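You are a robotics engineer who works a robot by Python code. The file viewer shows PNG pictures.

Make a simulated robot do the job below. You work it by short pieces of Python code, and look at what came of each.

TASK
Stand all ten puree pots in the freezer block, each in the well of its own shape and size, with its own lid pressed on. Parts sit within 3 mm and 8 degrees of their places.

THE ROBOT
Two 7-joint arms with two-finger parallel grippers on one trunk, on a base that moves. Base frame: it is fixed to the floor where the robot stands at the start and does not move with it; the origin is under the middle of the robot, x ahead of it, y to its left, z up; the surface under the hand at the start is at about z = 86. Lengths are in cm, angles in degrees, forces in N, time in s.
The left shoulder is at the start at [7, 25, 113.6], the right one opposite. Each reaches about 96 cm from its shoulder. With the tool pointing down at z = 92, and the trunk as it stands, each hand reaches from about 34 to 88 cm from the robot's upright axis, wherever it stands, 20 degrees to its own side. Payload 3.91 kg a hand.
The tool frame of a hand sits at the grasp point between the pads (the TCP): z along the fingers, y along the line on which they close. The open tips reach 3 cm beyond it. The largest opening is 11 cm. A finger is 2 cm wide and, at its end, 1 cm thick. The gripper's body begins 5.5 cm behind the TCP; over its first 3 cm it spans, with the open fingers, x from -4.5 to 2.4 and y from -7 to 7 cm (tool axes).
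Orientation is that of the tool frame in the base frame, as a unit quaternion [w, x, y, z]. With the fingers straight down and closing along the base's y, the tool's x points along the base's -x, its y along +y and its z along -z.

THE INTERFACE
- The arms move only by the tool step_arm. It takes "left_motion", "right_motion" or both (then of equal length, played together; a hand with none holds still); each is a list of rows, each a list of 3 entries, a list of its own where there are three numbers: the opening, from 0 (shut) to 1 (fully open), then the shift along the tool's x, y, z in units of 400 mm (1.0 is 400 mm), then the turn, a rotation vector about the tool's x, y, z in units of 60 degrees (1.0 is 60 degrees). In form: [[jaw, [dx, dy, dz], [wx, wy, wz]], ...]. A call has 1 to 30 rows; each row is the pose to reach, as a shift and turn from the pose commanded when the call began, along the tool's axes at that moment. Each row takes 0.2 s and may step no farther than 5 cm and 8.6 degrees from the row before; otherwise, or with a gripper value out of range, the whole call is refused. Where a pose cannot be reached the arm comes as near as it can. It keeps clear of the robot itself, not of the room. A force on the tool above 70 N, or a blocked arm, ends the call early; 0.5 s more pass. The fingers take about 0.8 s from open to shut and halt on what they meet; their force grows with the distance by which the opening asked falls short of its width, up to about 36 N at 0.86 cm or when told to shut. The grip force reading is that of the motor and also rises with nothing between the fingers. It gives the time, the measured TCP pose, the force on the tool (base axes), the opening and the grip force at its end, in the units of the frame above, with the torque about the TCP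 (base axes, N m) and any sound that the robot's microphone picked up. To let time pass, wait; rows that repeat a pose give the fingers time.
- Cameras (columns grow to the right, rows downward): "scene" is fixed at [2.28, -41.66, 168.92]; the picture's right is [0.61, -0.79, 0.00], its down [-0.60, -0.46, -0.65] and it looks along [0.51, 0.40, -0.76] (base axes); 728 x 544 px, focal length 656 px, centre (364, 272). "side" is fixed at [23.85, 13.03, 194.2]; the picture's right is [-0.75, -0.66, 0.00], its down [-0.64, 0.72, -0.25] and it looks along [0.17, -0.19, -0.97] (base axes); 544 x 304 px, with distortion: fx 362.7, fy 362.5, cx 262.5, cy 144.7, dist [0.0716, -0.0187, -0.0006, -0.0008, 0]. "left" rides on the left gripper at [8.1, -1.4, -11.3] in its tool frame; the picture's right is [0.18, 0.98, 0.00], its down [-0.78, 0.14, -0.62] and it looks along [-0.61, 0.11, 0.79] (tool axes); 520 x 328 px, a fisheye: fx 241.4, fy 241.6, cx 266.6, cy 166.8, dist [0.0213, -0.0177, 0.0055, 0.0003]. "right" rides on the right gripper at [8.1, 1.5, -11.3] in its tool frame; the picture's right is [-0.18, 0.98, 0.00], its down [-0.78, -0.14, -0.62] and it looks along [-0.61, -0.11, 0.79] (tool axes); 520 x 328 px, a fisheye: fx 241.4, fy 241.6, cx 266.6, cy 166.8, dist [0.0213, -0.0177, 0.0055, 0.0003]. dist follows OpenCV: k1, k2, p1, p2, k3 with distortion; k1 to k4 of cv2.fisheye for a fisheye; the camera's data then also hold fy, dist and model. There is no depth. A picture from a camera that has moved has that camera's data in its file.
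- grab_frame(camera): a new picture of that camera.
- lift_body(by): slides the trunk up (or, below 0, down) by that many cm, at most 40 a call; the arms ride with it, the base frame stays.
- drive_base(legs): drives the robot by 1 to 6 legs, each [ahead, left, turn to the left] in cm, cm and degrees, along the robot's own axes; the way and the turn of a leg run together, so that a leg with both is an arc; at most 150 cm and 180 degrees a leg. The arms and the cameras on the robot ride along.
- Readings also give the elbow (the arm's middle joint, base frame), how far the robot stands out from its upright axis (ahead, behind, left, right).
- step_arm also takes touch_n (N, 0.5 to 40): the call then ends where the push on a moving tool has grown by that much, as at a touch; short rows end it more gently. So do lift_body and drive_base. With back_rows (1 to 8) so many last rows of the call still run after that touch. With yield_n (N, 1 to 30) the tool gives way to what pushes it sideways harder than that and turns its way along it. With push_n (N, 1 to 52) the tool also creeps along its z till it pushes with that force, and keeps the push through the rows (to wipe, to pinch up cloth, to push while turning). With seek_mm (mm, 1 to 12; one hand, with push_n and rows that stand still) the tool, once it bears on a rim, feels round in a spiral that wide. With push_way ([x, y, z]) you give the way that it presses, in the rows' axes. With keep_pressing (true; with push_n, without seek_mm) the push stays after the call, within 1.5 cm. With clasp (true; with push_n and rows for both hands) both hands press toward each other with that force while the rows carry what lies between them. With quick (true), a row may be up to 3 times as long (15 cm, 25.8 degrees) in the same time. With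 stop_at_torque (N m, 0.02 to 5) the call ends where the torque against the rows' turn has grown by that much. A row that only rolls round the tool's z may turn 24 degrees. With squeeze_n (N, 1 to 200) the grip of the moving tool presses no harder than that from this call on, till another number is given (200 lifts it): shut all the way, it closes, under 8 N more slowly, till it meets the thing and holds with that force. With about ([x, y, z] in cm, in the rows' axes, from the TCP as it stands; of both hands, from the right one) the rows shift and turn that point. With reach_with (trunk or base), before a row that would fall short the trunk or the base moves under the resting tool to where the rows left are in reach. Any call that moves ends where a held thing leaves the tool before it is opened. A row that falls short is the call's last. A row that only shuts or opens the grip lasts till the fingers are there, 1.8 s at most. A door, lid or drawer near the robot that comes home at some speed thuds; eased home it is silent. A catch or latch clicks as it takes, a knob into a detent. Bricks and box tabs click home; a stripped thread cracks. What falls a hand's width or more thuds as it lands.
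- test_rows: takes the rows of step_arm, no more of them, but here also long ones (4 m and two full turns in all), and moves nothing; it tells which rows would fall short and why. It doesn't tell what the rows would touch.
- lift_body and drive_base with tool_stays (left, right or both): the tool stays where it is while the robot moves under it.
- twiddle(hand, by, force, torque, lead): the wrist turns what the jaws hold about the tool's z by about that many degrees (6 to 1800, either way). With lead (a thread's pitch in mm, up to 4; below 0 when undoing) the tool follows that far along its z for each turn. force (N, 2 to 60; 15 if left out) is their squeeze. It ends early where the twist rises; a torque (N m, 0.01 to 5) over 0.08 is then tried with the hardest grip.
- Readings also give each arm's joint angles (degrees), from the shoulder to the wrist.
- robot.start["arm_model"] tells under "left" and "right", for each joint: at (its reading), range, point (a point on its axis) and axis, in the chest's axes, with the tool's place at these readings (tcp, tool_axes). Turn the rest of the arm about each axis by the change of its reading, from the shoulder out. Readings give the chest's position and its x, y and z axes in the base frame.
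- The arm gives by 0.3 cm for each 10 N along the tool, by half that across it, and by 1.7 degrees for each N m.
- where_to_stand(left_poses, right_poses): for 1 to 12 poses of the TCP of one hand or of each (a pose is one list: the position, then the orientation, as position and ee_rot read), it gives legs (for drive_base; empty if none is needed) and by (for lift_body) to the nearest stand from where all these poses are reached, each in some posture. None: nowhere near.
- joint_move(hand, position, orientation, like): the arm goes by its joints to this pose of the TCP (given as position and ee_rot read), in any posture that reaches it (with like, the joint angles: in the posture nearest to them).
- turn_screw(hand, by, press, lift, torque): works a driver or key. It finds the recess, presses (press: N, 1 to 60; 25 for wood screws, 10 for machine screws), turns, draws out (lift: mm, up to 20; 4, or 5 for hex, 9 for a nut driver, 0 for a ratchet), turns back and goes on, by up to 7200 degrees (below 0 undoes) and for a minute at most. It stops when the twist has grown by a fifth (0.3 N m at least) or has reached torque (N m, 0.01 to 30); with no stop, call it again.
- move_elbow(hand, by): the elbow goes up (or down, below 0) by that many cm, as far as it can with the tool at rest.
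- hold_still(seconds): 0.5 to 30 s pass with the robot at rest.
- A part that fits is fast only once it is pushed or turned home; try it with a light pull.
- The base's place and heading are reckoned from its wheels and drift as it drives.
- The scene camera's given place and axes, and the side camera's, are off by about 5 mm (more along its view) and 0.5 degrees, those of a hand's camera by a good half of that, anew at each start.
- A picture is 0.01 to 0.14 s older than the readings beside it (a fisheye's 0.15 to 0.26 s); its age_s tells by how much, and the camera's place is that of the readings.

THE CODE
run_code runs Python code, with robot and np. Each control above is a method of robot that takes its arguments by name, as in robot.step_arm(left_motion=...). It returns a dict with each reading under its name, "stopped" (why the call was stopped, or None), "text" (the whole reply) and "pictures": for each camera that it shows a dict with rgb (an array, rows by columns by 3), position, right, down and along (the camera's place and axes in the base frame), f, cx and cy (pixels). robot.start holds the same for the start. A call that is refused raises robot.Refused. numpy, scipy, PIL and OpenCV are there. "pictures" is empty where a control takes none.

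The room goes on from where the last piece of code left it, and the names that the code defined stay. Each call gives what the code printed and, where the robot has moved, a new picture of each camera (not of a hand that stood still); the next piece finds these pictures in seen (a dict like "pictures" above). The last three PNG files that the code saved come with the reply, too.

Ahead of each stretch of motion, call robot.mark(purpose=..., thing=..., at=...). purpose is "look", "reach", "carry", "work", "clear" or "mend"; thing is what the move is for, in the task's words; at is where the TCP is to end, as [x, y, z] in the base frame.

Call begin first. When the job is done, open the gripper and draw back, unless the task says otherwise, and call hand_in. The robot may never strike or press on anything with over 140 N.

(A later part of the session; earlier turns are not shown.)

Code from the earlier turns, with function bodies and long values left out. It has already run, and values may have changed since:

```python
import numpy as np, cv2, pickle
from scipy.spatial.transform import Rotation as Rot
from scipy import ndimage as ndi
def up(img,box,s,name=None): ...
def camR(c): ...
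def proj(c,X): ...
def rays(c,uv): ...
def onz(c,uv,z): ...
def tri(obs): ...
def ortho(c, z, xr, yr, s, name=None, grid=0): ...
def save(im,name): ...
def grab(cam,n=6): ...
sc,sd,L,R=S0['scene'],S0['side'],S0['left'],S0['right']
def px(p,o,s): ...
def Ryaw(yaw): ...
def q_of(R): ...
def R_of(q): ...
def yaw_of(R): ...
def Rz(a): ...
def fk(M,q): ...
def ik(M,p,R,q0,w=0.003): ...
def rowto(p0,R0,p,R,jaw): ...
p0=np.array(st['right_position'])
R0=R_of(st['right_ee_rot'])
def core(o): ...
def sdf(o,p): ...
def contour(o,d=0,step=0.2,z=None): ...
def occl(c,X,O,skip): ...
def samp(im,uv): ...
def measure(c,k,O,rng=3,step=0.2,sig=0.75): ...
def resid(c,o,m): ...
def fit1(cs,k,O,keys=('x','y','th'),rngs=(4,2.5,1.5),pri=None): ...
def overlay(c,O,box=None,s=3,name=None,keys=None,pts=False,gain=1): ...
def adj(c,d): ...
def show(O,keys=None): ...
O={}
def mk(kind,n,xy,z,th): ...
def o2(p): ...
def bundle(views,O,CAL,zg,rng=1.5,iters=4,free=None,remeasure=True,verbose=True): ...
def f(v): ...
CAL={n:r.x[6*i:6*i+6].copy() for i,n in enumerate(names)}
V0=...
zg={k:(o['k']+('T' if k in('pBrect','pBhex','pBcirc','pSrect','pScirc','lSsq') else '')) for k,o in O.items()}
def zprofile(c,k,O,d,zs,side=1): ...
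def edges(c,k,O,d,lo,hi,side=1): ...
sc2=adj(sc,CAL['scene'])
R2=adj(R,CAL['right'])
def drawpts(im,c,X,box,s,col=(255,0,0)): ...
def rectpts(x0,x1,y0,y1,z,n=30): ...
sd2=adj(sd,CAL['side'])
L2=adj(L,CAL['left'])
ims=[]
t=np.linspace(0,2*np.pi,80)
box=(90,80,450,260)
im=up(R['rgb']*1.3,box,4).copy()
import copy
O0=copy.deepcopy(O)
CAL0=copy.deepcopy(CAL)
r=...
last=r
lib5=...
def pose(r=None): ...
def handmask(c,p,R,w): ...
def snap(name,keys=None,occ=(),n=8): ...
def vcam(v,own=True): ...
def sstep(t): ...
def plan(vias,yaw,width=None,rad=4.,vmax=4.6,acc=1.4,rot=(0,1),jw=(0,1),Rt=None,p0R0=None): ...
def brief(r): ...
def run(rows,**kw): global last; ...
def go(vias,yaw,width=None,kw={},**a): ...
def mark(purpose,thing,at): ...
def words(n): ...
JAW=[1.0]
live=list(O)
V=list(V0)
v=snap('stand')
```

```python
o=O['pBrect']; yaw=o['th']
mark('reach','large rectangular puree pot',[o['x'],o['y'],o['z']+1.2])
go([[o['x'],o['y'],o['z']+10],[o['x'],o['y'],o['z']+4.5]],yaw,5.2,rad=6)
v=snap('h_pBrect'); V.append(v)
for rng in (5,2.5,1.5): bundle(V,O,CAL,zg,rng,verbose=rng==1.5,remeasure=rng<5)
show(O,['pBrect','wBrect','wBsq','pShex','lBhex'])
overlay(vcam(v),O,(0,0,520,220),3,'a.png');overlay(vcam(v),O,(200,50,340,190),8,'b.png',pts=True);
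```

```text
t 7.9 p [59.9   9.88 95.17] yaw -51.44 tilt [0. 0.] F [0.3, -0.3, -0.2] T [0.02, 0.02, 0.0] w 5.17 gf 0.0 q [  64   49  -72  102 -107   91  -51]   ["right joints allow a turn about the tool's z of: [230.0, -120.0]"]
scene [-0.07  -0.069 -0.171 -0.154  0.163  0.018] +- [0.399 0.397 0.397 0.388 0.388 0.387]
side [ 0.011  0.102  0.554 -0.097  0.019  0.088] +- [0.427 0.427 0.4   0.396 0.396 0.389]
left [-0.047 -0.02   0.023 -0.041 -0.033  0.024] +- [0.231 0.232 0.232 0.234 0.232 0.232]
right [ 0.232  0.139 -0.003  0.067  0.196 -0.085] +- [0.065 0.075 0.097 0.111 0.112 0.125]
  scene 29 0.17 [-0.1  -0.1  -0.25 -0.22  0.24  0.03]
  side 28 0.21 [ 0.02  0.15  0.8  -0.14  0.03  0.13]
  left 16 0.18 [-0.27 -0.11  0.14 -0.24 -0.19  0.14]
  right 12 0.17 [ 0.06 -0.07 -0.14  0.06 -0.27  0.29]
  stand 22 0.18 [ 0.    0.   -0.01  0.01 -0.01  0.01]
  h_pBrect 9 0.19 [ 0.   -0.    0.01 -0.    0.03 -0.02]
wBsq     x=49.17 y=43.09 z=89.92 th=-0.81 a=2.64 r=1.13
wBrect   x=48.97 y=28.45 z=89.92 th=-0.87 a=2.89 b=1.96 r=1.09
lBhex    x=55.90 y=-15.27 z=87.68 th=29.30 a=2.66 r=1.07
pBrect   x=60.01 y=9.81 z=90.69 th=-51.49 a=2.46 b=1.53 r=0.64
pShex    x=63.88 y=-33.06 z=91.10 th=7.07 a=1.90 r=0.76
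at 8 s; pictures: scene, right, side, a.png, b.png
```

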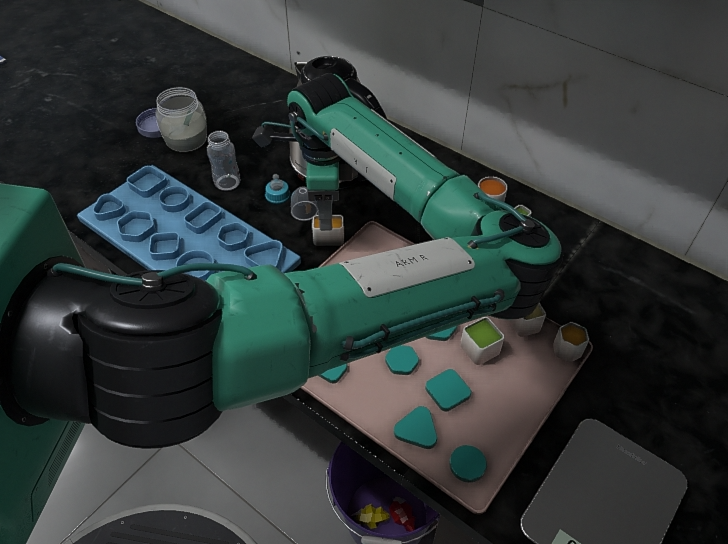

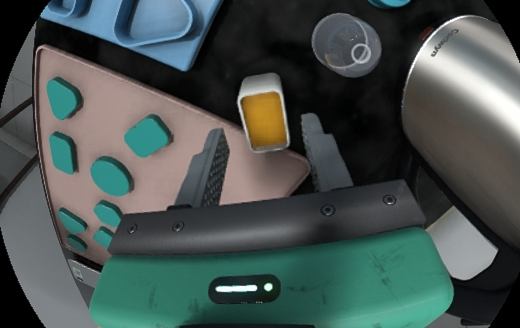

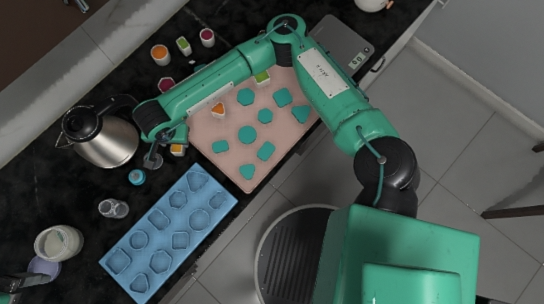

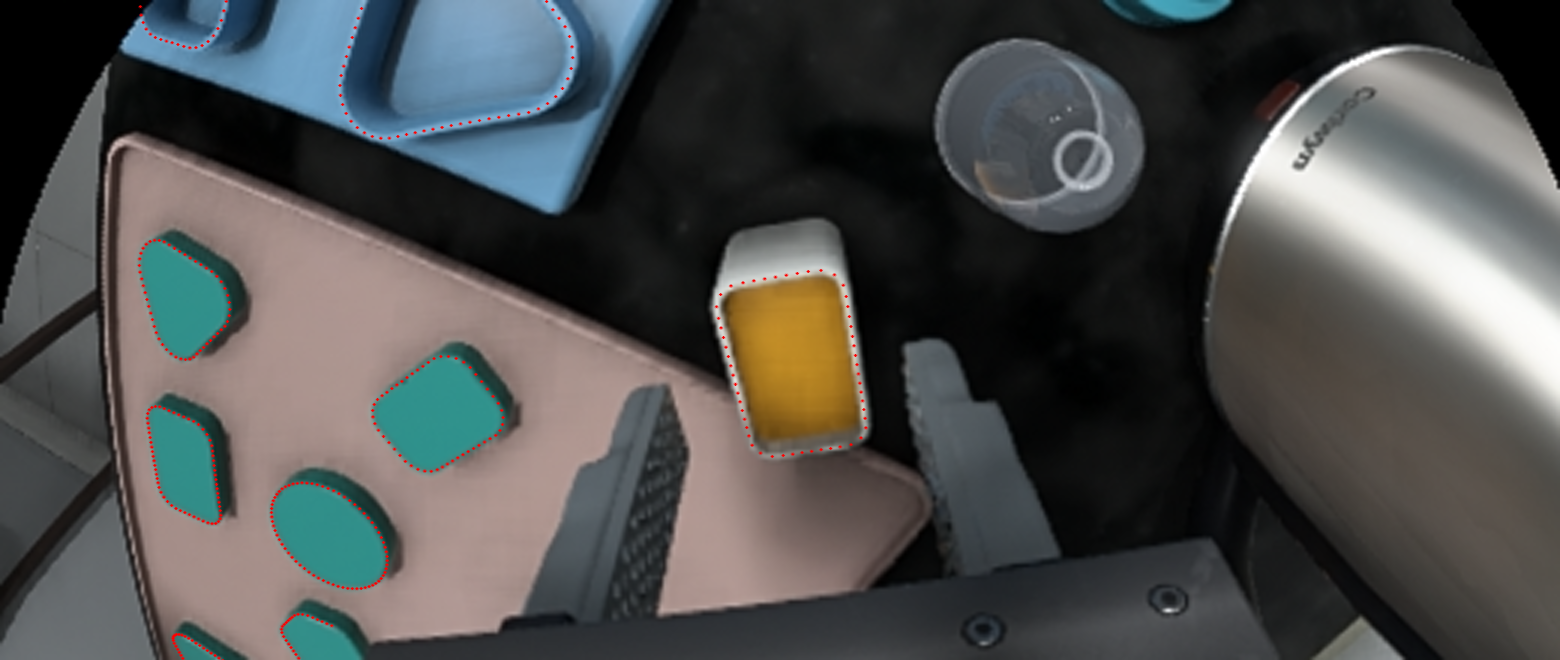

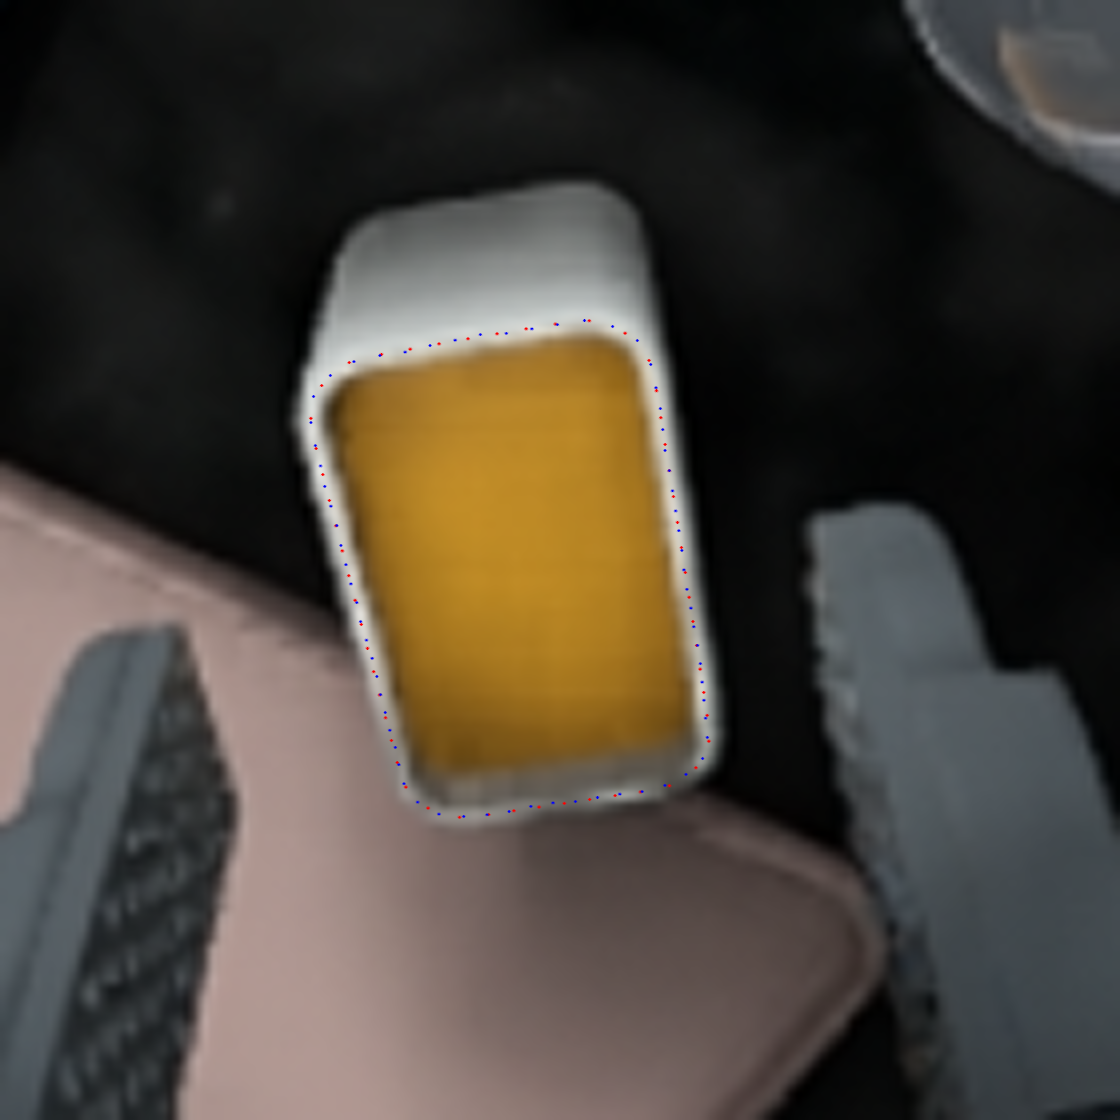

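```python
lib6=r'''
def grip(p,yaw,sq):
    rows,Q=plan([p],yaw,acc=1.0); rows.append(list(rows[-1])); rows.append([0.0]+rows[-1][1:])
    return run(rows,squeeze_n=sq)
'''
open('lib.py','a').write(lib6); exec(lib6)
o=O['pBrect']
grip([o['x'],o['y'],o['z']+1.2],o['th'],15)
live.remove('pBrect'); O['held']=dict(O['pBrect'])
v=snap('g_pBrect',occ=['held']); V.append(v)
for rng in (2.5,1.5): bundle(V,O,CAL,zg,rng,verbose=rng==1.5,remeasure=rng<2)
print(fit1([vcam(v)],'held',{'held':O['held']}));show(O,['pBrect','held'])
overlay(vcam(v),O,(180,50,360,210),7,'b.png',keys=['held']);
```

```text
t 10.4 p [60.02  9.66 91.95] yaw -51.54 tilt [-0.2  -0.16] F [-0.2, 1.0, 0.9] T [0.0, -0.03, 0.01] w 3.26 gf 14.4 q [  62   48  -73  100 -109   88  -52]   ["right joints allow a turn about the tool's z of: [240.0, -120.0]"]
scene [-0.065 -0.024 -0.338 -0.148  0.177  0.021] +- [0.399 0.396 0.396 0.388 0.388 0.387]
side [ 0.059  0.121  0.412 -0.081  0.015  0.099] +- [0.427 0.426 0.398 0.396 0.396 0.389]
left [-0.05  -0.014  0.011 -0.046 -0.036  0.025] +- [0.231 0.232 0.232 0.234 0.232 0.232]
right [ 0.173  0.108 -0.094 -0.006  0.175 -0.078] +- [0.062 0.07  0.094 0.098 0.109 0.121]
  scene 29 0.17 [-0.09 -0.03 -0.49 -0.21  0.26  0.03]
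  side 28 0.21 [ 0.09  0.17  0.59 -0.12  0.02  0.14]
  left 16 0.18 [-0.29 -0.08  0.06 -0.27 -0.21  0.15]
  right 12 0.17 [-0.1  -0.05 -0.11  0.09 -0.26  0.3 ]
  stand 22 0.17 [ 0.    0.   -0.    0.02 -0.01  0.01]
  h_pBrect 9 0.23 [ 0.04  0.01  0.06 -0.03  0.17  0.04]
  g_pBrect 8 0.24 [-0.04 -0.01 -0.06  0.01 -0.14 -0.06]
(25, 0.57)
pBrect   x=60.05 y=9.77 z=90.61 th=-51.47 a=2.48 b=1.54 r=0.63
held     x=59.84 y=9.71 z=90.69 th=-52.93 a=2.46 b=1.53 r=0.64
at 10 s; pictures: scene, right, side, b.png
```

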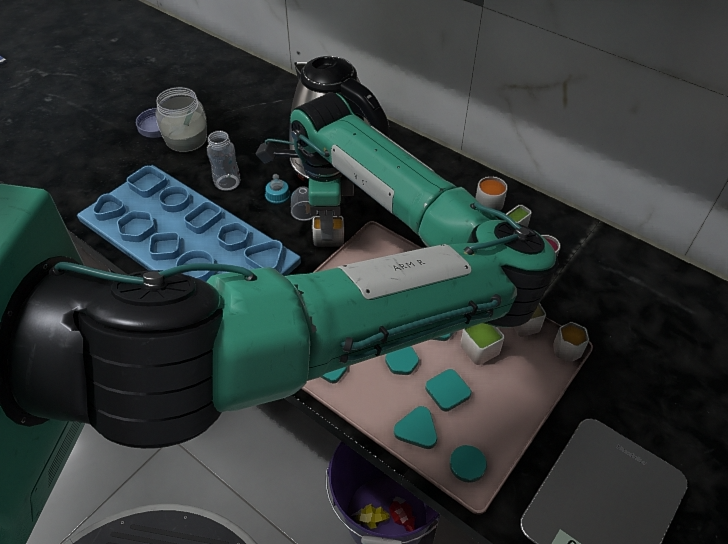

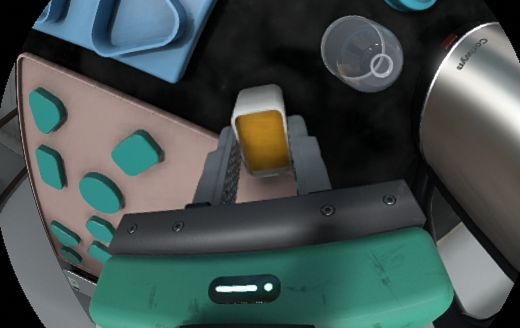

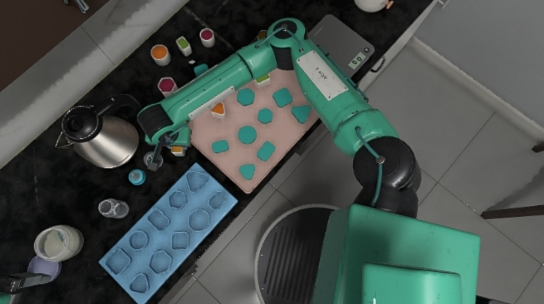

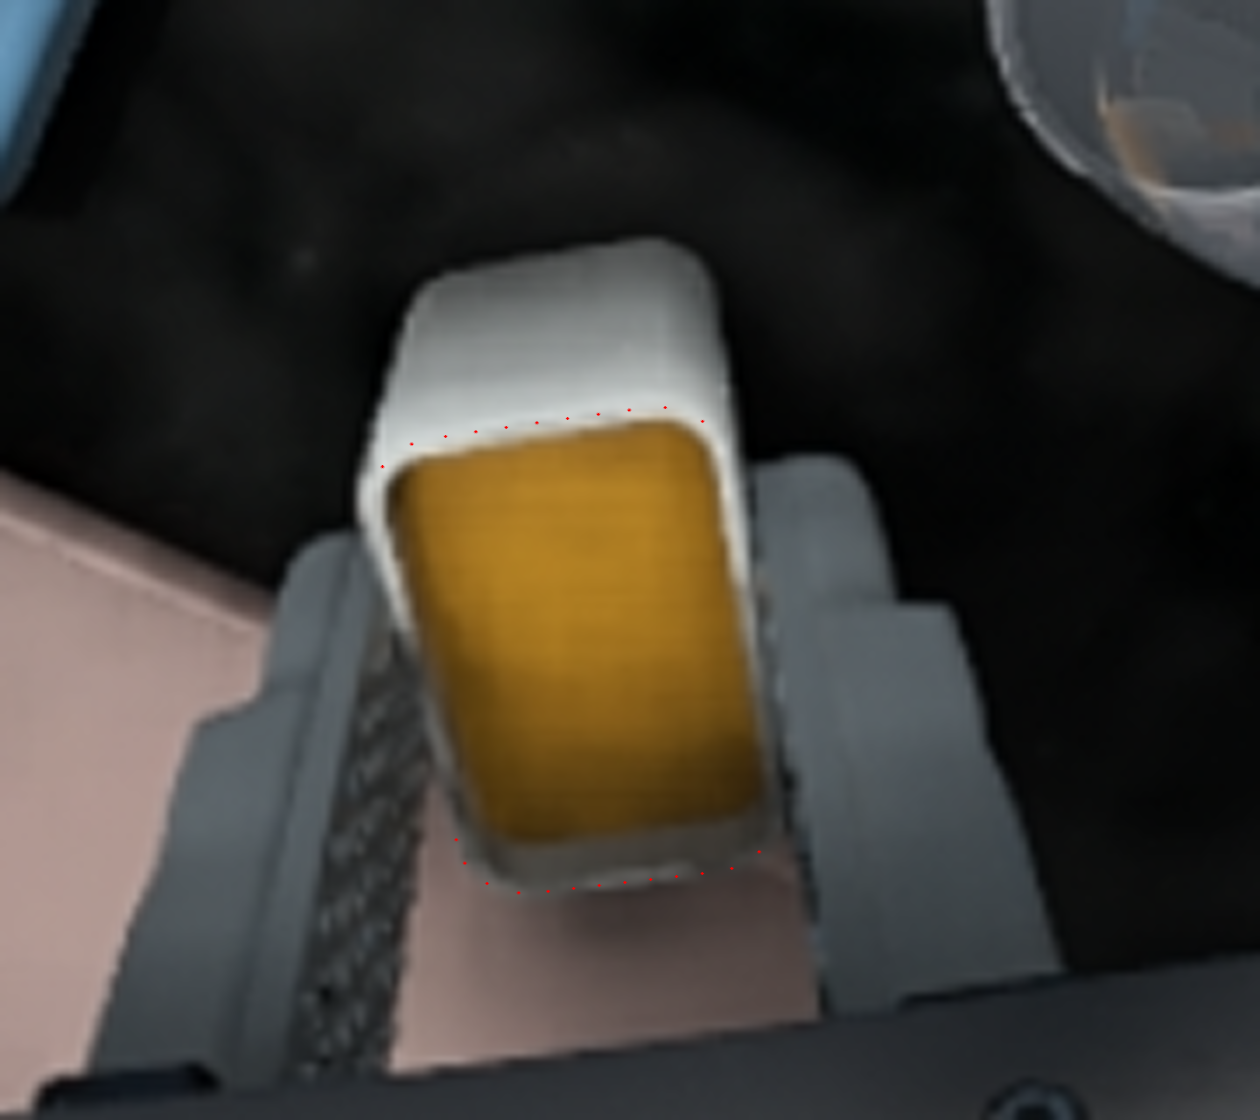

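```python
lib7=r'''
def handmask(c,p,R,w,zmax=3,dil=7):
    m=np.zeros(c['rgb'].shape[:2],np.uint8)
    for sg in(-1,1):
        for (za,ta),(zb,tb) in (((zmax,1.05),(0,1.3)),((.2,1.6),(-5,1.7))):
            Q=np.array([[x,sg*(w/2+y),z] for x in(-1.03,1.03) for z,t in((za,ta),(zb,tb)) for y in(0,t)])
            cv2.fillConvexPoly(m,cv2.convexHull(np.round(proj(c,p+Q@R.T)).astype(np.int32)),1)
    cv2.fillPoly(m,[np.array([[108,212],[260,198],[420,176],[445,210],[520,328],[60,328]])],1)
    return cv2.dilate(m,np.ones((dil,dil)))
def vpose(v):
    a,b=vcam(v,False),vcam(v); D=camR(b).T@camR(a)
    return b['position']+D@(v['p']-a['position']),D@v['R']
def locate(name,keys=None,occ=(),verbose=False):
    v=snap(name,keys,occ); v['sig']=(.06,.12); V.append(v)
    for rng in (4,2,1.5):
        v.pop('ms',None); bundle(V,O,CAL,zg,rng,iters=2,verbose=verbose and rng==1.5,remeasure=False)
    p,R=vpose(v); print(name,'n',len(v['ms']),'err %.2f'%v['err'],'vis-read',(p-v['p']).round(2),'yaw %.2f'%yaw_of(R),'tilt',np.degrees(R[:2,2]).round(2),'cal',CAL['right'].round(2))
    return v
def setheld(src,off,dth,p,R):
    q=p+R@np.array(off,float); O['held']=dict(O[src],x=q[0],y=q[1],z=q[2],th=yaw_of(R)+dth)
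def fitheld(v,src,off,dth,keys=('x','y','th')):
    p,R=vpose(v); setheld(src,off,dth,p,R); c=vcam(v); c['mask']=handmask(c,p,R,v['w'],off[2],3)
    e=fit1([c],'held',{'held':O['held']},keys=keys); h=O['held']; off2=R.T@(np.array([h['x'],h['y'],h['z']])-p)
    print('held',e,'off',off2.round(2),'dth %.2f'%(h['th']-yaw_of(R)-dth)); return off2,h['th']-yaw_of(R)
'''
open('lib.py','a').write(lib7); exec(lib7)
for v in V[4:]: v['sig']=(.06,.12)
p,_=pose(); w=O['wBrect']
mark('carry','large rectangular puree pot',[w['x'],w['y'],93.6])
go([[p[0],p[1],98.5],[w['x'],w['y'],98.5],[w['x'],w['y'],96.4]],-0.8,rad=[(3.5,5),(5,2)],rot=(.2,.95))
setheld('pBrect',[0,0,1.3],0,*pose())
v=locate('a_wBrect',occ=['held'],verbose=True)
off,dth=fitheld(v,'pBrect',[0,0,1.3],0); show(O,[k for k in O if k[0] in 'wh'])
overlay(vcam(v),O,(60,0,460,220),4,'a.png',keys=live+['held']);
```

```text
t 13.7 p [48.92 28.55 96.37] yaw -1.03 tilt [ 0.23 -0.12] F [-0.3, -0.2, -0.8] T [0.01, 0.04, -0.02] w 3.27 gf 13.7 q [  71   24  -80   97 -108   94  -81]   ["right joints allow a turn about the tool's z of: [260.0, -90.0]"]
scene [-0.129 -0.028 -0.387 -0.167  0.212  0.037] +- [0.396 0.395 0.395 0.387 0.387 0.386]
side [ 0.051  0.157  0.383 -0.072  0.028  0.126] +- [0.426 0.424 0.396 0.395 0.396 0.388]
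left [-0.045 -0.017  0.014 -0.044 -0.046  0.028] +- [0.231 0.232 0.232 0.233 0.231 0.231]
right [ 0.185  0.095 -0.094  0.038  0.13  -0.066] +- [0.067 0.074 0.091 0.093 0.103 0.111]
  scene 29 0.16 [-0.19 -0.04 -0.56 -0.24  0.31  0.05]
  side 28 0.25 [ 0.07  0.23  0.55 -0.1   0.04  0.18]
  left 16 0.16 [-0.26 -0.1   0.08 -0.25 -0.27  0.16]
  right 12 0.17 [-0.15 -0.08 -0.14  0.08 -0.28  0.32]
  stand 22 0.17 [ 0.01 -0.01  0.02  0.03 -0.03  0.02]
  h_pBrect 9 0.21 [ 0.05  0.    0.12 -0.01  0.14  0.05]
  g_pBrect 8 0.2 [-0.03 -0.03 -0.07 -0.01 -0.08 -0.02]
  a_wBrect 20 0.18 [-0.01  0.04 -0.06  0.    0.01 -0.08]
a_wBrect n 20 err 0.18 vis-read [-0.01 -0.01  0.08] yaw -0.96 tilt [ 0.22 -0.16] cal [ 0.18  0.1  -0.09  0.04  0.13 -0.07]
held (46, 0.42) off [0.13 0.25 1.3 ] dth 0.01
wBsq     x=49.18 y=43.22 z=89.73 th=-0.95 a=2.66 r=1.05
wScirc   x=49.08 y=35.87 z=89.73 th=-0.70 a=2.47 r=0.42
wBrect   x=48.95 y=28.52 z=89.73 th=-0.75 a=2.91 b=1.98 r=1.05
wShex    x=48.86 y=21.17 z=89.73 th=-1.06 a=2.35 r=1.12
wBtri    x=48.76 y=13.80 z=89.73 th=179.24 a=2.37 r=1.35
wStri    x=40.66 y=43.37 z=89.73 th=-0.26 a=2.00 r=1.34
wBhex    x=40.55 y=36.00 z=89.73 th=29.14 a=2.78 r=1.12
wSsq     x=40.44 y=28.66 z=89.73 th=44.17 a=2.26 r=1.05
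wBcirc   x=40.33 y=21.31 z=89.73 th=-0.70 a=2.92 r=0.42
wSrect   x=40.22 y=13.93 z=89.73 th=89.04 a=2.50 b=1.76 r=1.09
held     x=48.79 y=28.78 z=95.15 th=-0.95 a=2.48 b=1.54 r=0.63
at 14 s; pictures: scene, right, side, a.png
```

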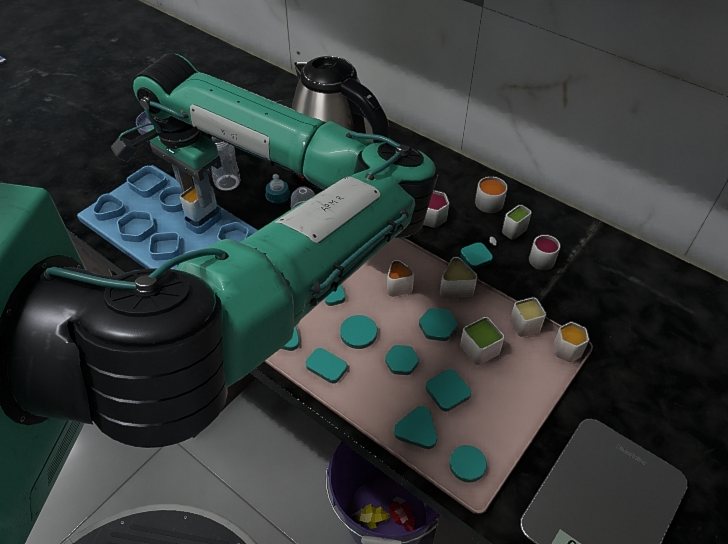

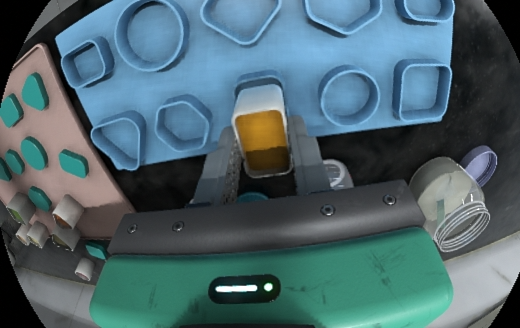

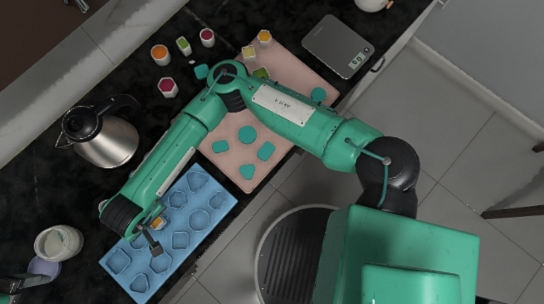

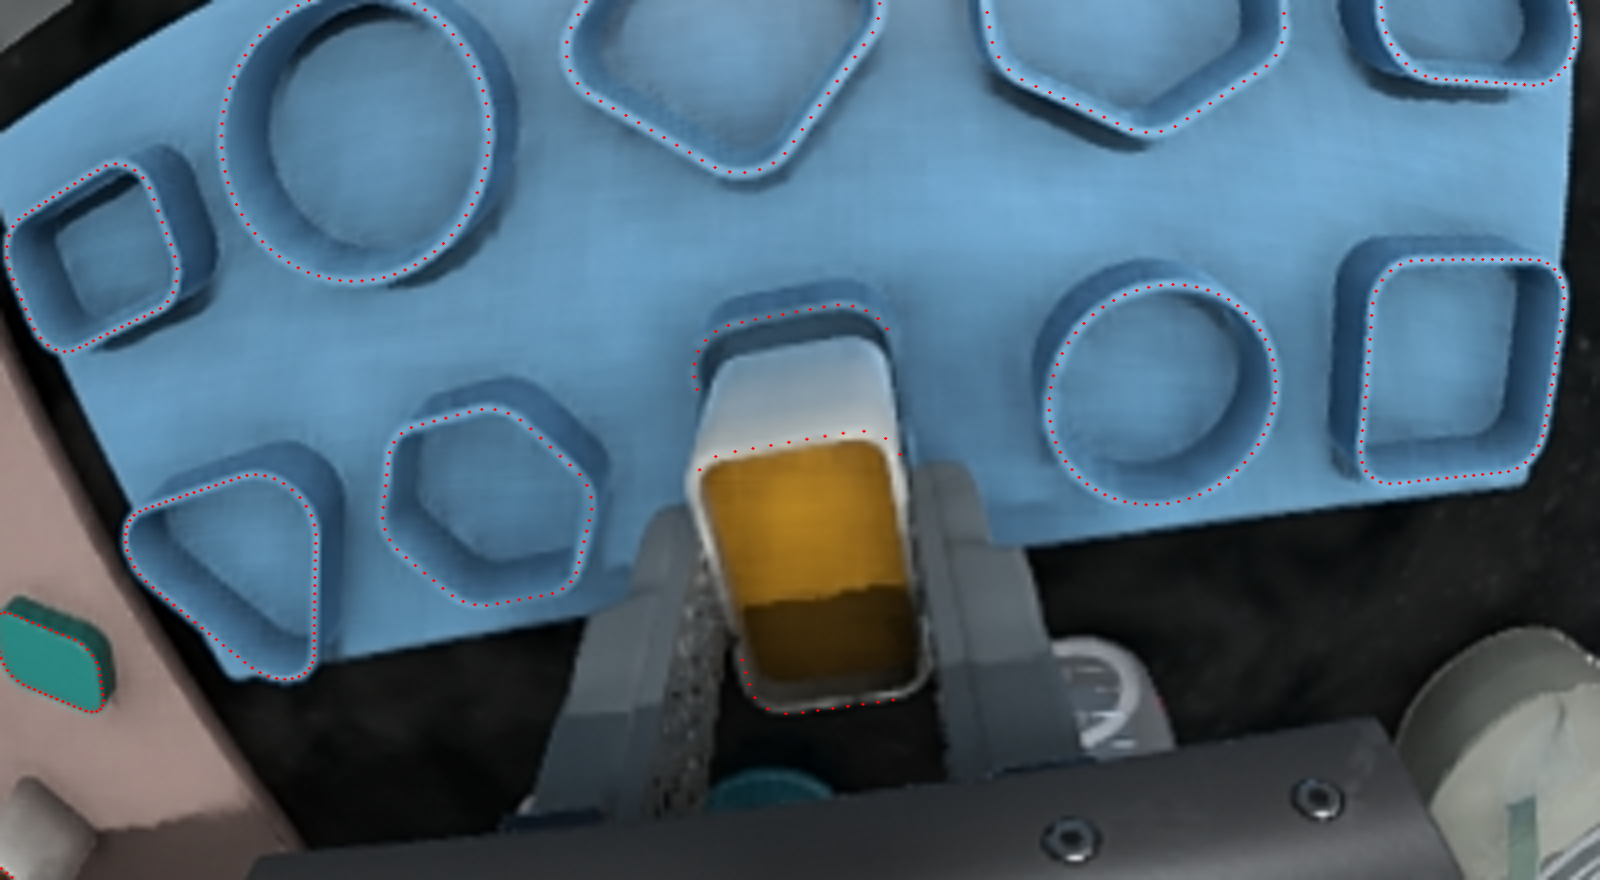

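```python
src=open('lib.py').read()
src=src.replace("u=np.arange(-3,3.01,.25); full=np.arange(-rng-3,rng+3.01,.125)","U=4 if (o['k']!='lid' and np.median(g)>10) else 3; u=np.arange(-U,U+.01,.25); full=np.arange(-rng-U,rng+U+.01,.125)")
src=src.replace("e=fit1([c],'held',{'held':O['held']},keys=keys)","e=fit1([c],'held',{'held':O['held']},keys=keys,rngs=(2.5,1.5,1.25))")
src=src.replace("np.where((d1>3)&(d2>3),(d1+d2)/2,0)","np.where((d1>3)&(d2>(3 if (o['k']=='well' or U==3) else -25)),(d1+np.maximum(d2,0))/2,0)")
src+=r'''
def zoom(v,items,box=(190,60,350,200),s=7,name=None,gain=1.15):
    c=vcam(v); im=up(c['rgb']*gain,box,s).copy()
    for k,d,dz,col in items: drawpts(im,c,contour(O[k],d,.15)[0]-[0,0,dz],box,s,col)
    if name: save(im,name)
    return im
'''
open('lib.py','w').write(src); exec(src)
for k,o in O.items():
    if o['k']=='well': o['w']=.24
off,dth=fitheld(v,'pBrect',[0,0,1.3],0)
zoom(v,[('held',.1,0,(255,0,0)),('held',-.1,0,(255,0,0)),('held',.1,4.15,(255,0,255)),('wBrect',-.12,0,(255,255,0)),('wBrect',.12,0,(255,255,0))],name='a.png');
```

```text
held (23, 0.18) off [0.12 0.18 1.3 ] dth 1.26
at 14 s; pictures: a.png
```

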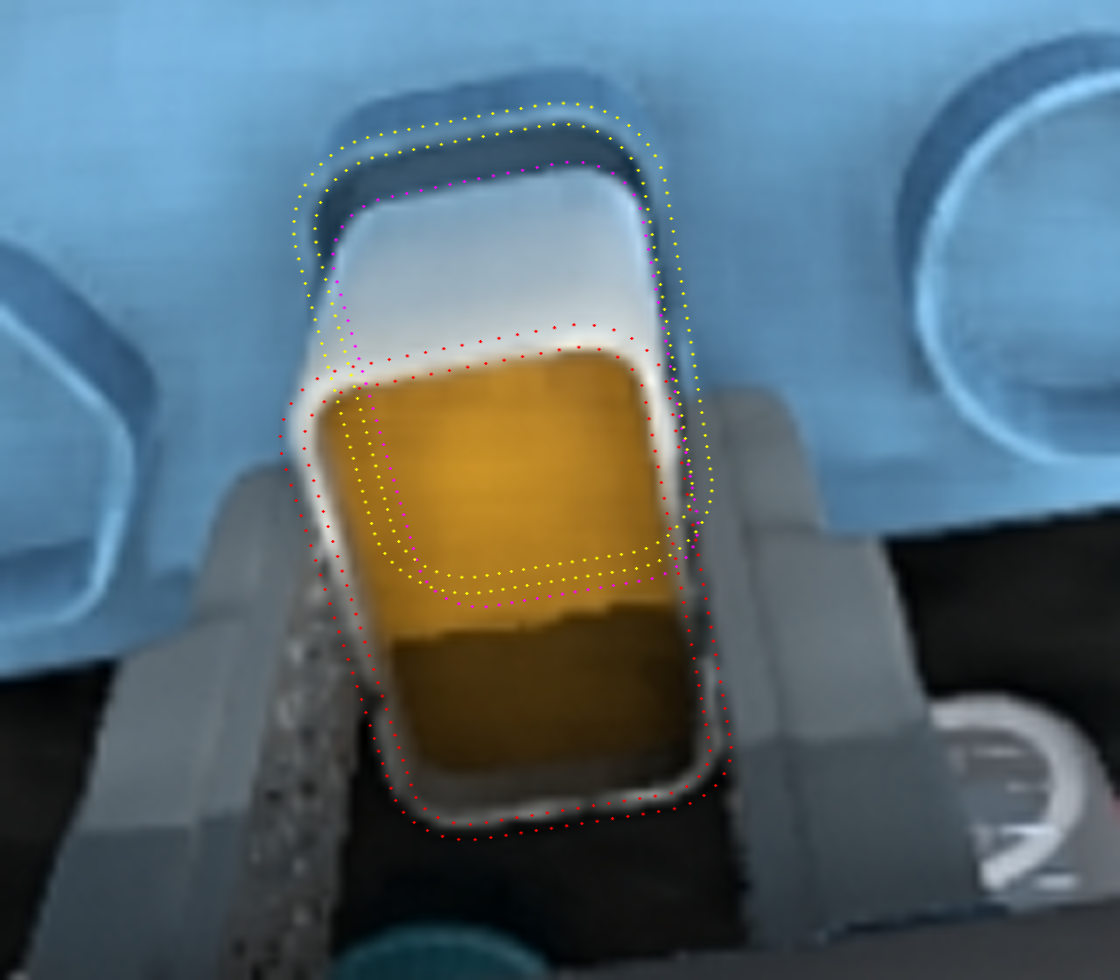

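```python
ims=[]
for vv in (V[5],V[7]):
    box=(190,95,350,185); s=8; c=vcam(vv); p,R_=vpose(vv); im=up(c['rgb']*1.3,box,s).copy()
    for sg in(-1,1):
        drawpts(im,c,p+rectpts(-1,1,vv['w']/2*sg,(vv['w']/2+1)*sg,3,8)@R_.T,box,s)
        drawpts(im,c,p+np.array([[1,vv['w']/2*sg,z] for z in np.linspace(-3,3,20)])@R_.T,box,s,(255,255,0))
    ims.append(im)
save(np.vstack(ims),'a.png')
for vv in V[4:]:
    c=vv['raw']; print(vv['name'],(vv['R'].T@(c['position']-vv['p'])).round(3),(camR(c)@vv['R']).round(4)[2])
```

```text
stand [  8.132   1.571 -11.244] [-0.6051 -0.1094  0.7886]
h_pBrect [  8.155   1.385 -11.31 ] [-0.6065 -0.1097  0.7874]
g_pBrect [  8.16    1.398 -11.266] [-0.6028 -0.1073  0.7907]
a_wBrect [  8.197   1.63  -11.106] [-0.606  -0.1119  0.7876]
at 14 s; pictures: a.png
```

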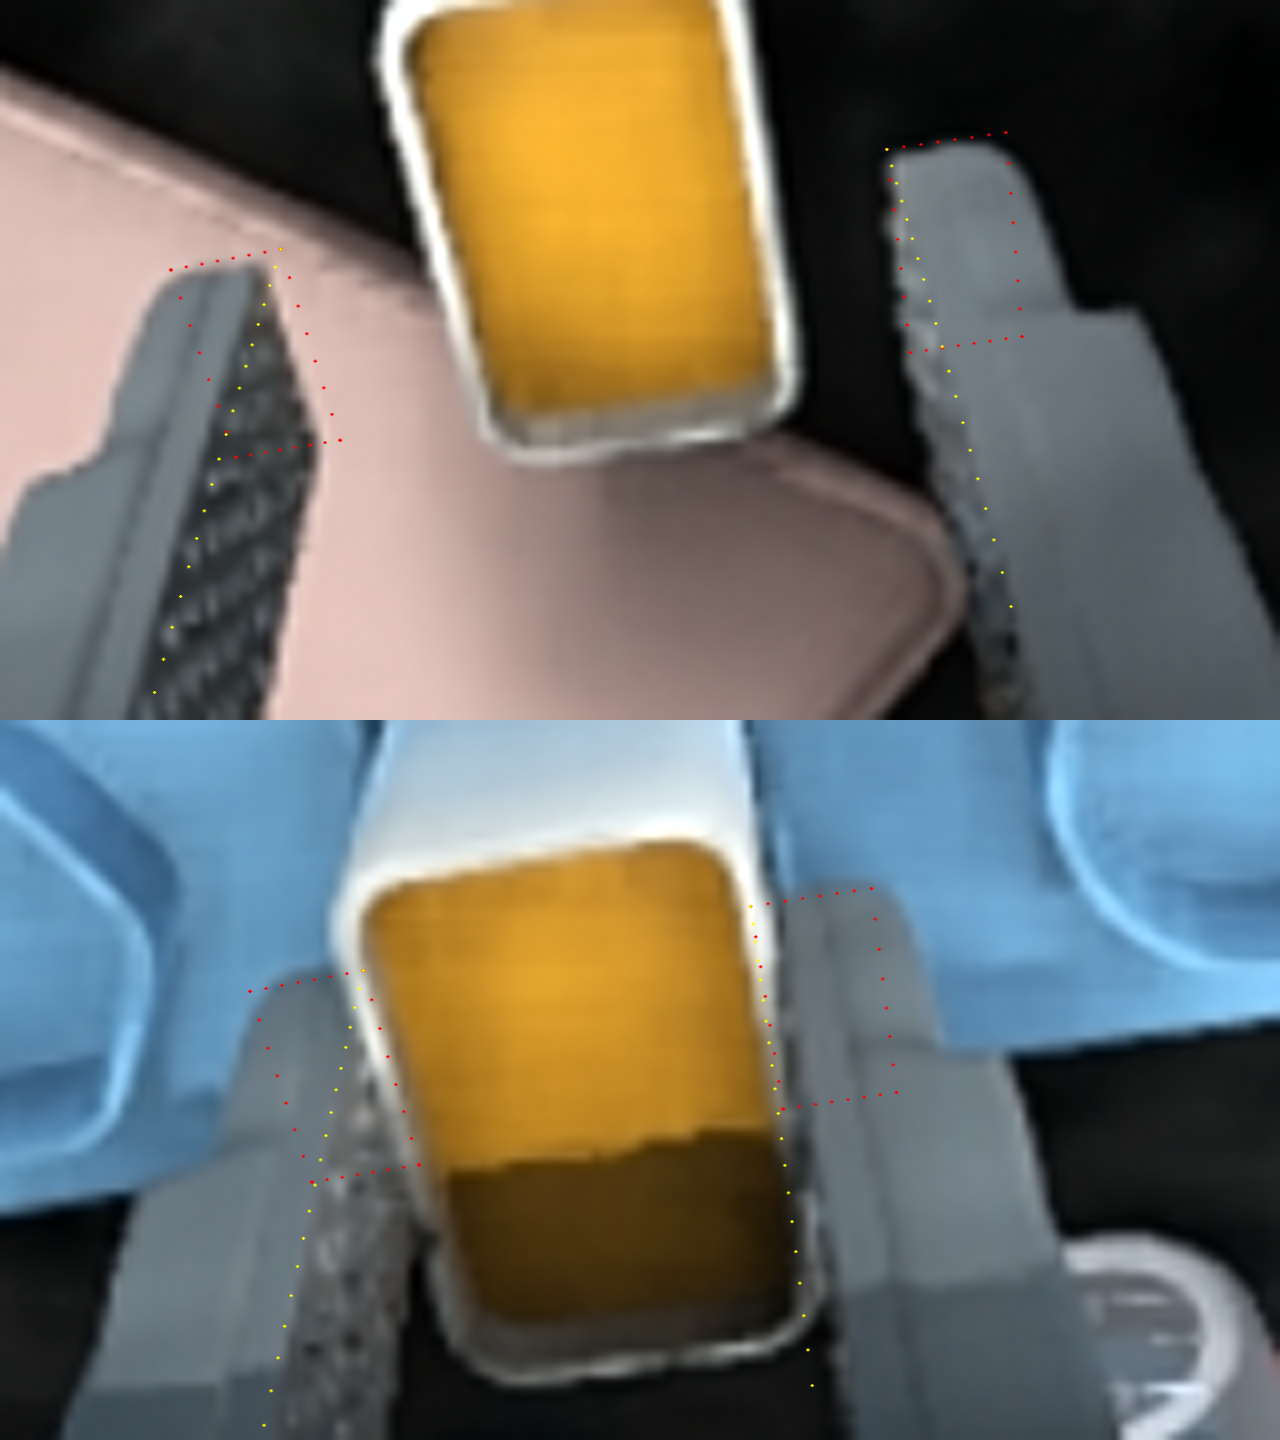

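```python
g=robot.grab_frame(camera='right'); print(g['text']); print([k for k in g])
for r in (robot.start,last):
    c=r['pictures']['right']; p,R_=pose(r); print(c['position'],(R_.T@(c['position']-p)).round(3),(camR(c)@R_).round(4).tolist())
print(g['pictures']['right']['position'],V[7]['raw']['position'],seen['right']['position'] if 'right' in seen else None)
```

```text
taken
['stopped', 'text', 'taken', 'pictures']
[ 41.15 -30.86 122.27] [  8.185   1.446 -11.251] [[-0.1747, 0.9846, 0.0], [-0.7754, -0.1376, -0.6163], [-0.6068, -0.1077, 0.7875]]
Traceback (most recent call last):
  File "code18", line 4, in <module>
    c=r['pictures']['right']; p,R_=pose(r); print(c['position'],(R_.T@(c['position']-p)).round(3),(camR(c)@R_).round(4).tolist())
      ~~~~~~~~~~~~~^^^^^^^^^
KeyError: 'right'
at 14 s; pictures: none, as the robot has not moved
```

```python
print(last['pictures'].keys(), seen.keys())
print(g['pictures']['right']['position'],V[7]['raw']['position'],seen['right']['position'] if 'right' in seen else None)
print(g['pictures']['right']['along'],V[7]['raw']['along'],seen['right']['along'] if 'right' in seen else None)
t=robot.test_rows(right_motion=[[0,[0,0,0],[0,0,0]]]); print(t['text'],list(t))
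```

```text
dict_keys([]) dict_keys(['scene', 'right', 'left', 'side'])
[ 40.71  30.35 107.44] [ 40.71  30.35 107.44] [ 40.71  30.35 107.44]
[ 0.607  -0.1244 -0.7849] [ 0.607  -0.1244 -0.7849] [ 0.607  -0.1244 -0.7849]
every row is in reach ['stopped', 'text', 'every row is in reach', 'pictures']
at 14 s; pictures: scene, side
```

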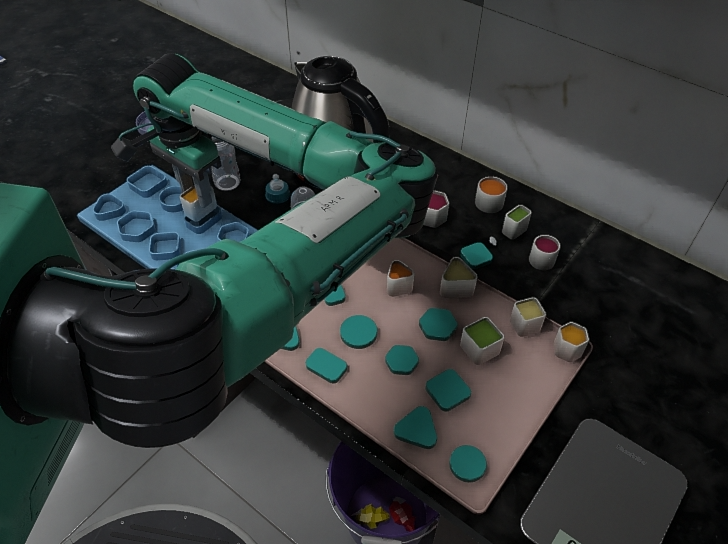

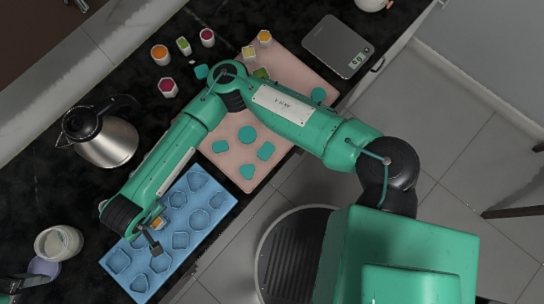

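```python
lib8=r'''
MP=np.array([8.14,1.48,-11.27]); MRm=camR(dict(right=[-.177,.984,0],down=[-.776,-.14,-.615],along=[-.605,-.109,.7886]))
def fuse(v):
    c=v['raw']; R2=camR(c).T@MRm; p2=c['position']-R2@MP
    R=Rot.from_matrix([R2,v['R']]).mean().as_matrix(); p=(p2+v['p'])/2; v['p_read']=v['p']; v['p_cam']=p2
    A=MRm@R.T; v.update(p=p,R=R,raw=dict(c,position=p+R@MP,right=A[0],down=A[1],along=A[2]))
    v['raw']['mask']=handmask(adj(v['raw'],CAL['right']),p,R,v['w'])
def snap(name,keys=None,occ=(),n=8):
    c=grab('right',n); p,R=pose()
    v=dict(name=name,raw=c,cal='right',d=np.zeros(6),sig=(.05,.1),keys=list(keys if keys is not None else live),occ=list(occ),p=p,R=R,w=last['right_grip_width']); fuse(v); return v
'''
open('lib.py','a').write(lib8); exec(lib8)
for vv in V[4:]: fuse(vv)
bundle(V,O,CAL,zg,1.5,remeasure=False,verbose=False); V[-1].pop('ms'); bundle(V,O,CAL,zg,1.5,remeasure=False)
for vv in V[4:]: print(vv['name'],(vpose(vv)[0]-vv['p_read']).round(2),(vpose(vv)[0]-vv['p_cam']).round(2))
v=V[-1]; off,dth=fitheld(v,'pBrect',[0,0,1.3],0); show(O,['held','wBrect','pBrect'])
```

```text
scene [-0.068 -0.03  -0.328 -0.162  0.193  0.028] +- [0.396 0.395 0.395 0.387 0.387 0.386]
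side [ 0.043  0.114  0.435 -0.079  0.021  0.111] +- [0.426 0.424 0.396 0.395 0.396 0.388]
left [-0.053 -0.015  0.025 -0.044 -0.041  0.026] +- [0.231 0.232 0.232 0.233 0.231 0.231]
right [ 0.184  0.11  -0.013  0.045  0.125 -0.06 ] +- [0.067 0.074 0.091 0.093 0.103 0.111]
  scene 29 0.16 [-0.1  -0.04 -0.47 -0.23  0.28  0.04]
  side 28 0.23 [ 0.06  0.16  0.63 -0.11  0.03  0.16]
  left 16 0.17 [-0.31 -0.08  0.14 -0.25 -0.24  0.15]
  right 12 0.16 [-0.13 -0.04 -0.12  0.08 -0.26  0.29]
  stand 22 0.17 [ 0.01 -0.    0.02  0.02 -0.01 -0.01]
  h_pBrect 9 0.2 [ 0.05  0.03  0.1  -0.05  0.11  0.06]
  g_pBrect 8 0.22 [-0.04 -0.03 -0.08  0.03 -0.04 -0.04]
  a_wBrect 20 0.16 [ 0.    0.02 -0.04  0.   -0.02 -0.04]
stand [-0.02  0.04 -0.03] [ 0.02 -0.04 -0.01]
h_pBrect [ 0.07 -0.08 -0.03] [ 0.15 -0.01 -0.08]
g_pBrect [-0.13  0.05  0.02] [-0.05  0.04  0.05]
a_wBrect [-0.03  0.05 -0.03] [ 0.01 -0.06  0.12]
held (47, 0.49) off [-0.01  0.1   1.3 ] dth 0.16
wBrect   x=49.00 y=28.46 z=89.73 th=-0.57 a=2.91 b=1.97 r=1.02
pBrect   x=60.11 y=9.74 z=90.50 th=-51.47 a=2.48 b=1.53 r=0.63
held     x=48.90 y=28.70 z=95.04 th=-0.97 a=2.48 b=1.53 r=0.63
at 14 s; pictures: none, as the robot has not moved
```

```python
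def lower(v,xy,yaw,off,zend,touch=3,z1=None,**kw):
    p,R_=vpose(v); t=np.r_[xy,0]-Ryaw(yaw)@np.r_[off[:2],0]
    z1=p[2]-.6 if z1 is None else z1
    zs=[z1]; 
    while zs[-1]>zend+1e-6: zs.append(max(zend,zs[-1]-(.5 if zs[-1]-zend>1.0 else .2)))
    rv=np.degrees(Rot.from_matrix(R_.T@Ryaw(yaw)).as_rotvec())/60
    rows=[[JAW[0],[float(e) for e in R_.T@(np.r_[t[:2],z]-p)/40],[float(e) for e in rv]] for z in zs]
    return run(rows,touch_n=touch,**kw)
w=O['wBrect']
lower(v,[w['x'],w['y']],-0.85,[.02,.04],93.2);
```

```text
t 15.2 p [48.98 28.44 94.97] yaw -0.57 tilt [-0.11  0.23] F [-0.2, 0.0, -0.7] T [0.0, -0.01, -0.01] w 3.27 gf 14.3 q [  70   24  -81   96 -108   92  -82] STOP stopped in row 4 (right hand): the force on the tool changed by as much as was asked; the commanded pose now lies on the row's line, as far along as the tool got ["right joints allow a turn about the tool's z of: [260.0, -90.0]", "stopped in row 4 (right hand): the force on the tool changed by as much as was asked; the commanded pose now lies on the row's line, as far along as the tool got"]
at 15 s; pictures: scene, right, side
```

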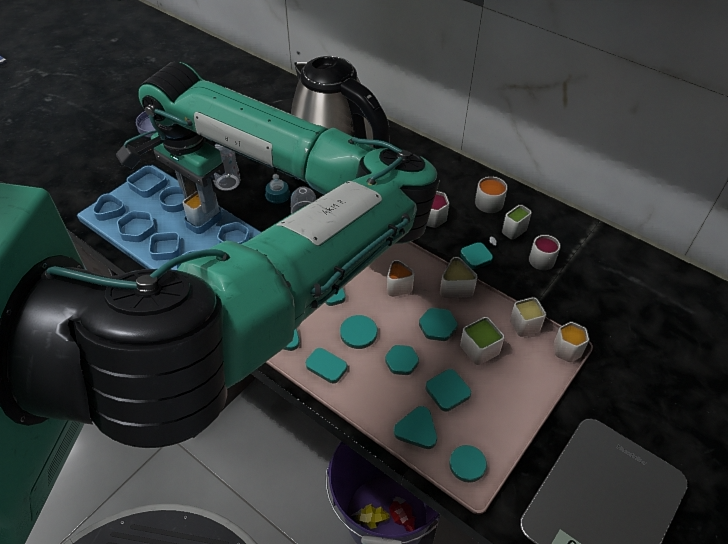

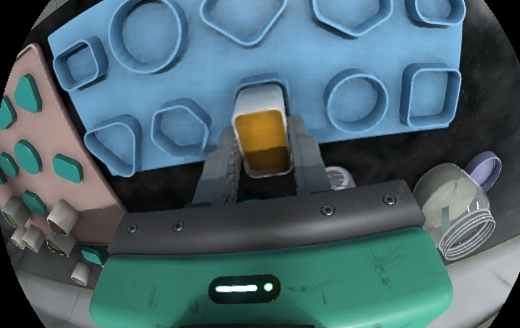

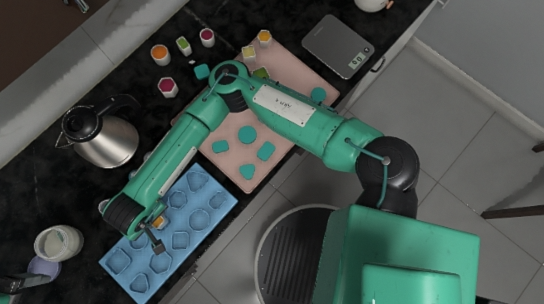

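```python
setheld('pBrect',[0,0,1.3],0,*pose())
v=locate('b_wBrect',occ=['held'],verbose=True)
off,dth=fitheld(v,'pBrect',[0,0,1.3],0); show(O,['held','wBrect']); print(vpose(v)[0])
zoom(v,[('held',.1,0,(255,0,0)),('held',-.1,0,(255,0,0)),('held',.1,4.15,(255,0,255)),('wBrect',-.12,0,(255,255,0)),('wBrect',.12,0,(255,255,0))],name='a.png');
up(v['raw']['rgb'],(215,60,305,130),12,'b.png')
c=grab('scene',4); up(c['rgb']*1.3,(165,175,245,250),12,'c.png');
```

```text
scene [-0.075 -0.012 -0.405 -0.162  0.192  0.032] +- [0.395 0.394 0.394 0.387 0.387 0.386]
side [ 0.056  0.118  0.359 -0.085  0.025  0.113] +- [0.426 0.423 0.395 0.394 0.396 0.387]
left [-0.049 -0.013  0.018 -0.043 -0.041  0.028] +- [0.231 0.232 0.232 0.233 0.231 0.231]
right [ 0.179  0.088 -0.056  0.036  0.123 -0.04 ] +- [0.064 0.073 0.088 0.086 0.096 0.104]
  side 28 0.23 [ 0.08  0.17  0.52 -0.12  0.04  0.16]
  left 16 0.17 [-0.29 -0.08  0.1  -0.25 -0.24  0.16]
  right 12 0.16 [-0.19 -0.04 -0.12  0.09 -0.26  0.28]
  stand 22 0.17 [ 0.02 -0.01  0.02  0.03 -0.01 -0.02]
  h_pBrect 9 0.21 [ 0.05  0.01  0.11 -0.04  0.12  0.06]
  g_pBrect 8 0.22 [-0.04 -0.04 -0.07  0.04 -0.03 -0.03]
  a_wBrect 20 0.14 [ 0.06 -0.01 -0.03  0.02 -0.02 -0.05]
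  b_wBrect 18 0.17 [-0.08  0.05 -0.03 -0.04 -0.03  0.01]
b_wBrect n 18 err 0.17 vis-read [ 0.01 -0.09  0.06] yaw -0.64 tilt [-0.09  0.17] cal [ 0.18  0.09 -0.06  0.04  0.12 -0.04]
held (42, 0.39) off [0.  0.1 1.3] dth 0.62
wBrect   x=48.97 y=28.53 z=89.69 th=-0.79 a=2.91 b=1.99 r=1.04
held     x=48.98 y=28.50 z=93.74 th=-0.01 a=2.48 b=1.54 r=0.63
[48.98775121 28.39279412 95.03702686]
at 15 s; pictures: a.png, b.png, c.png
```

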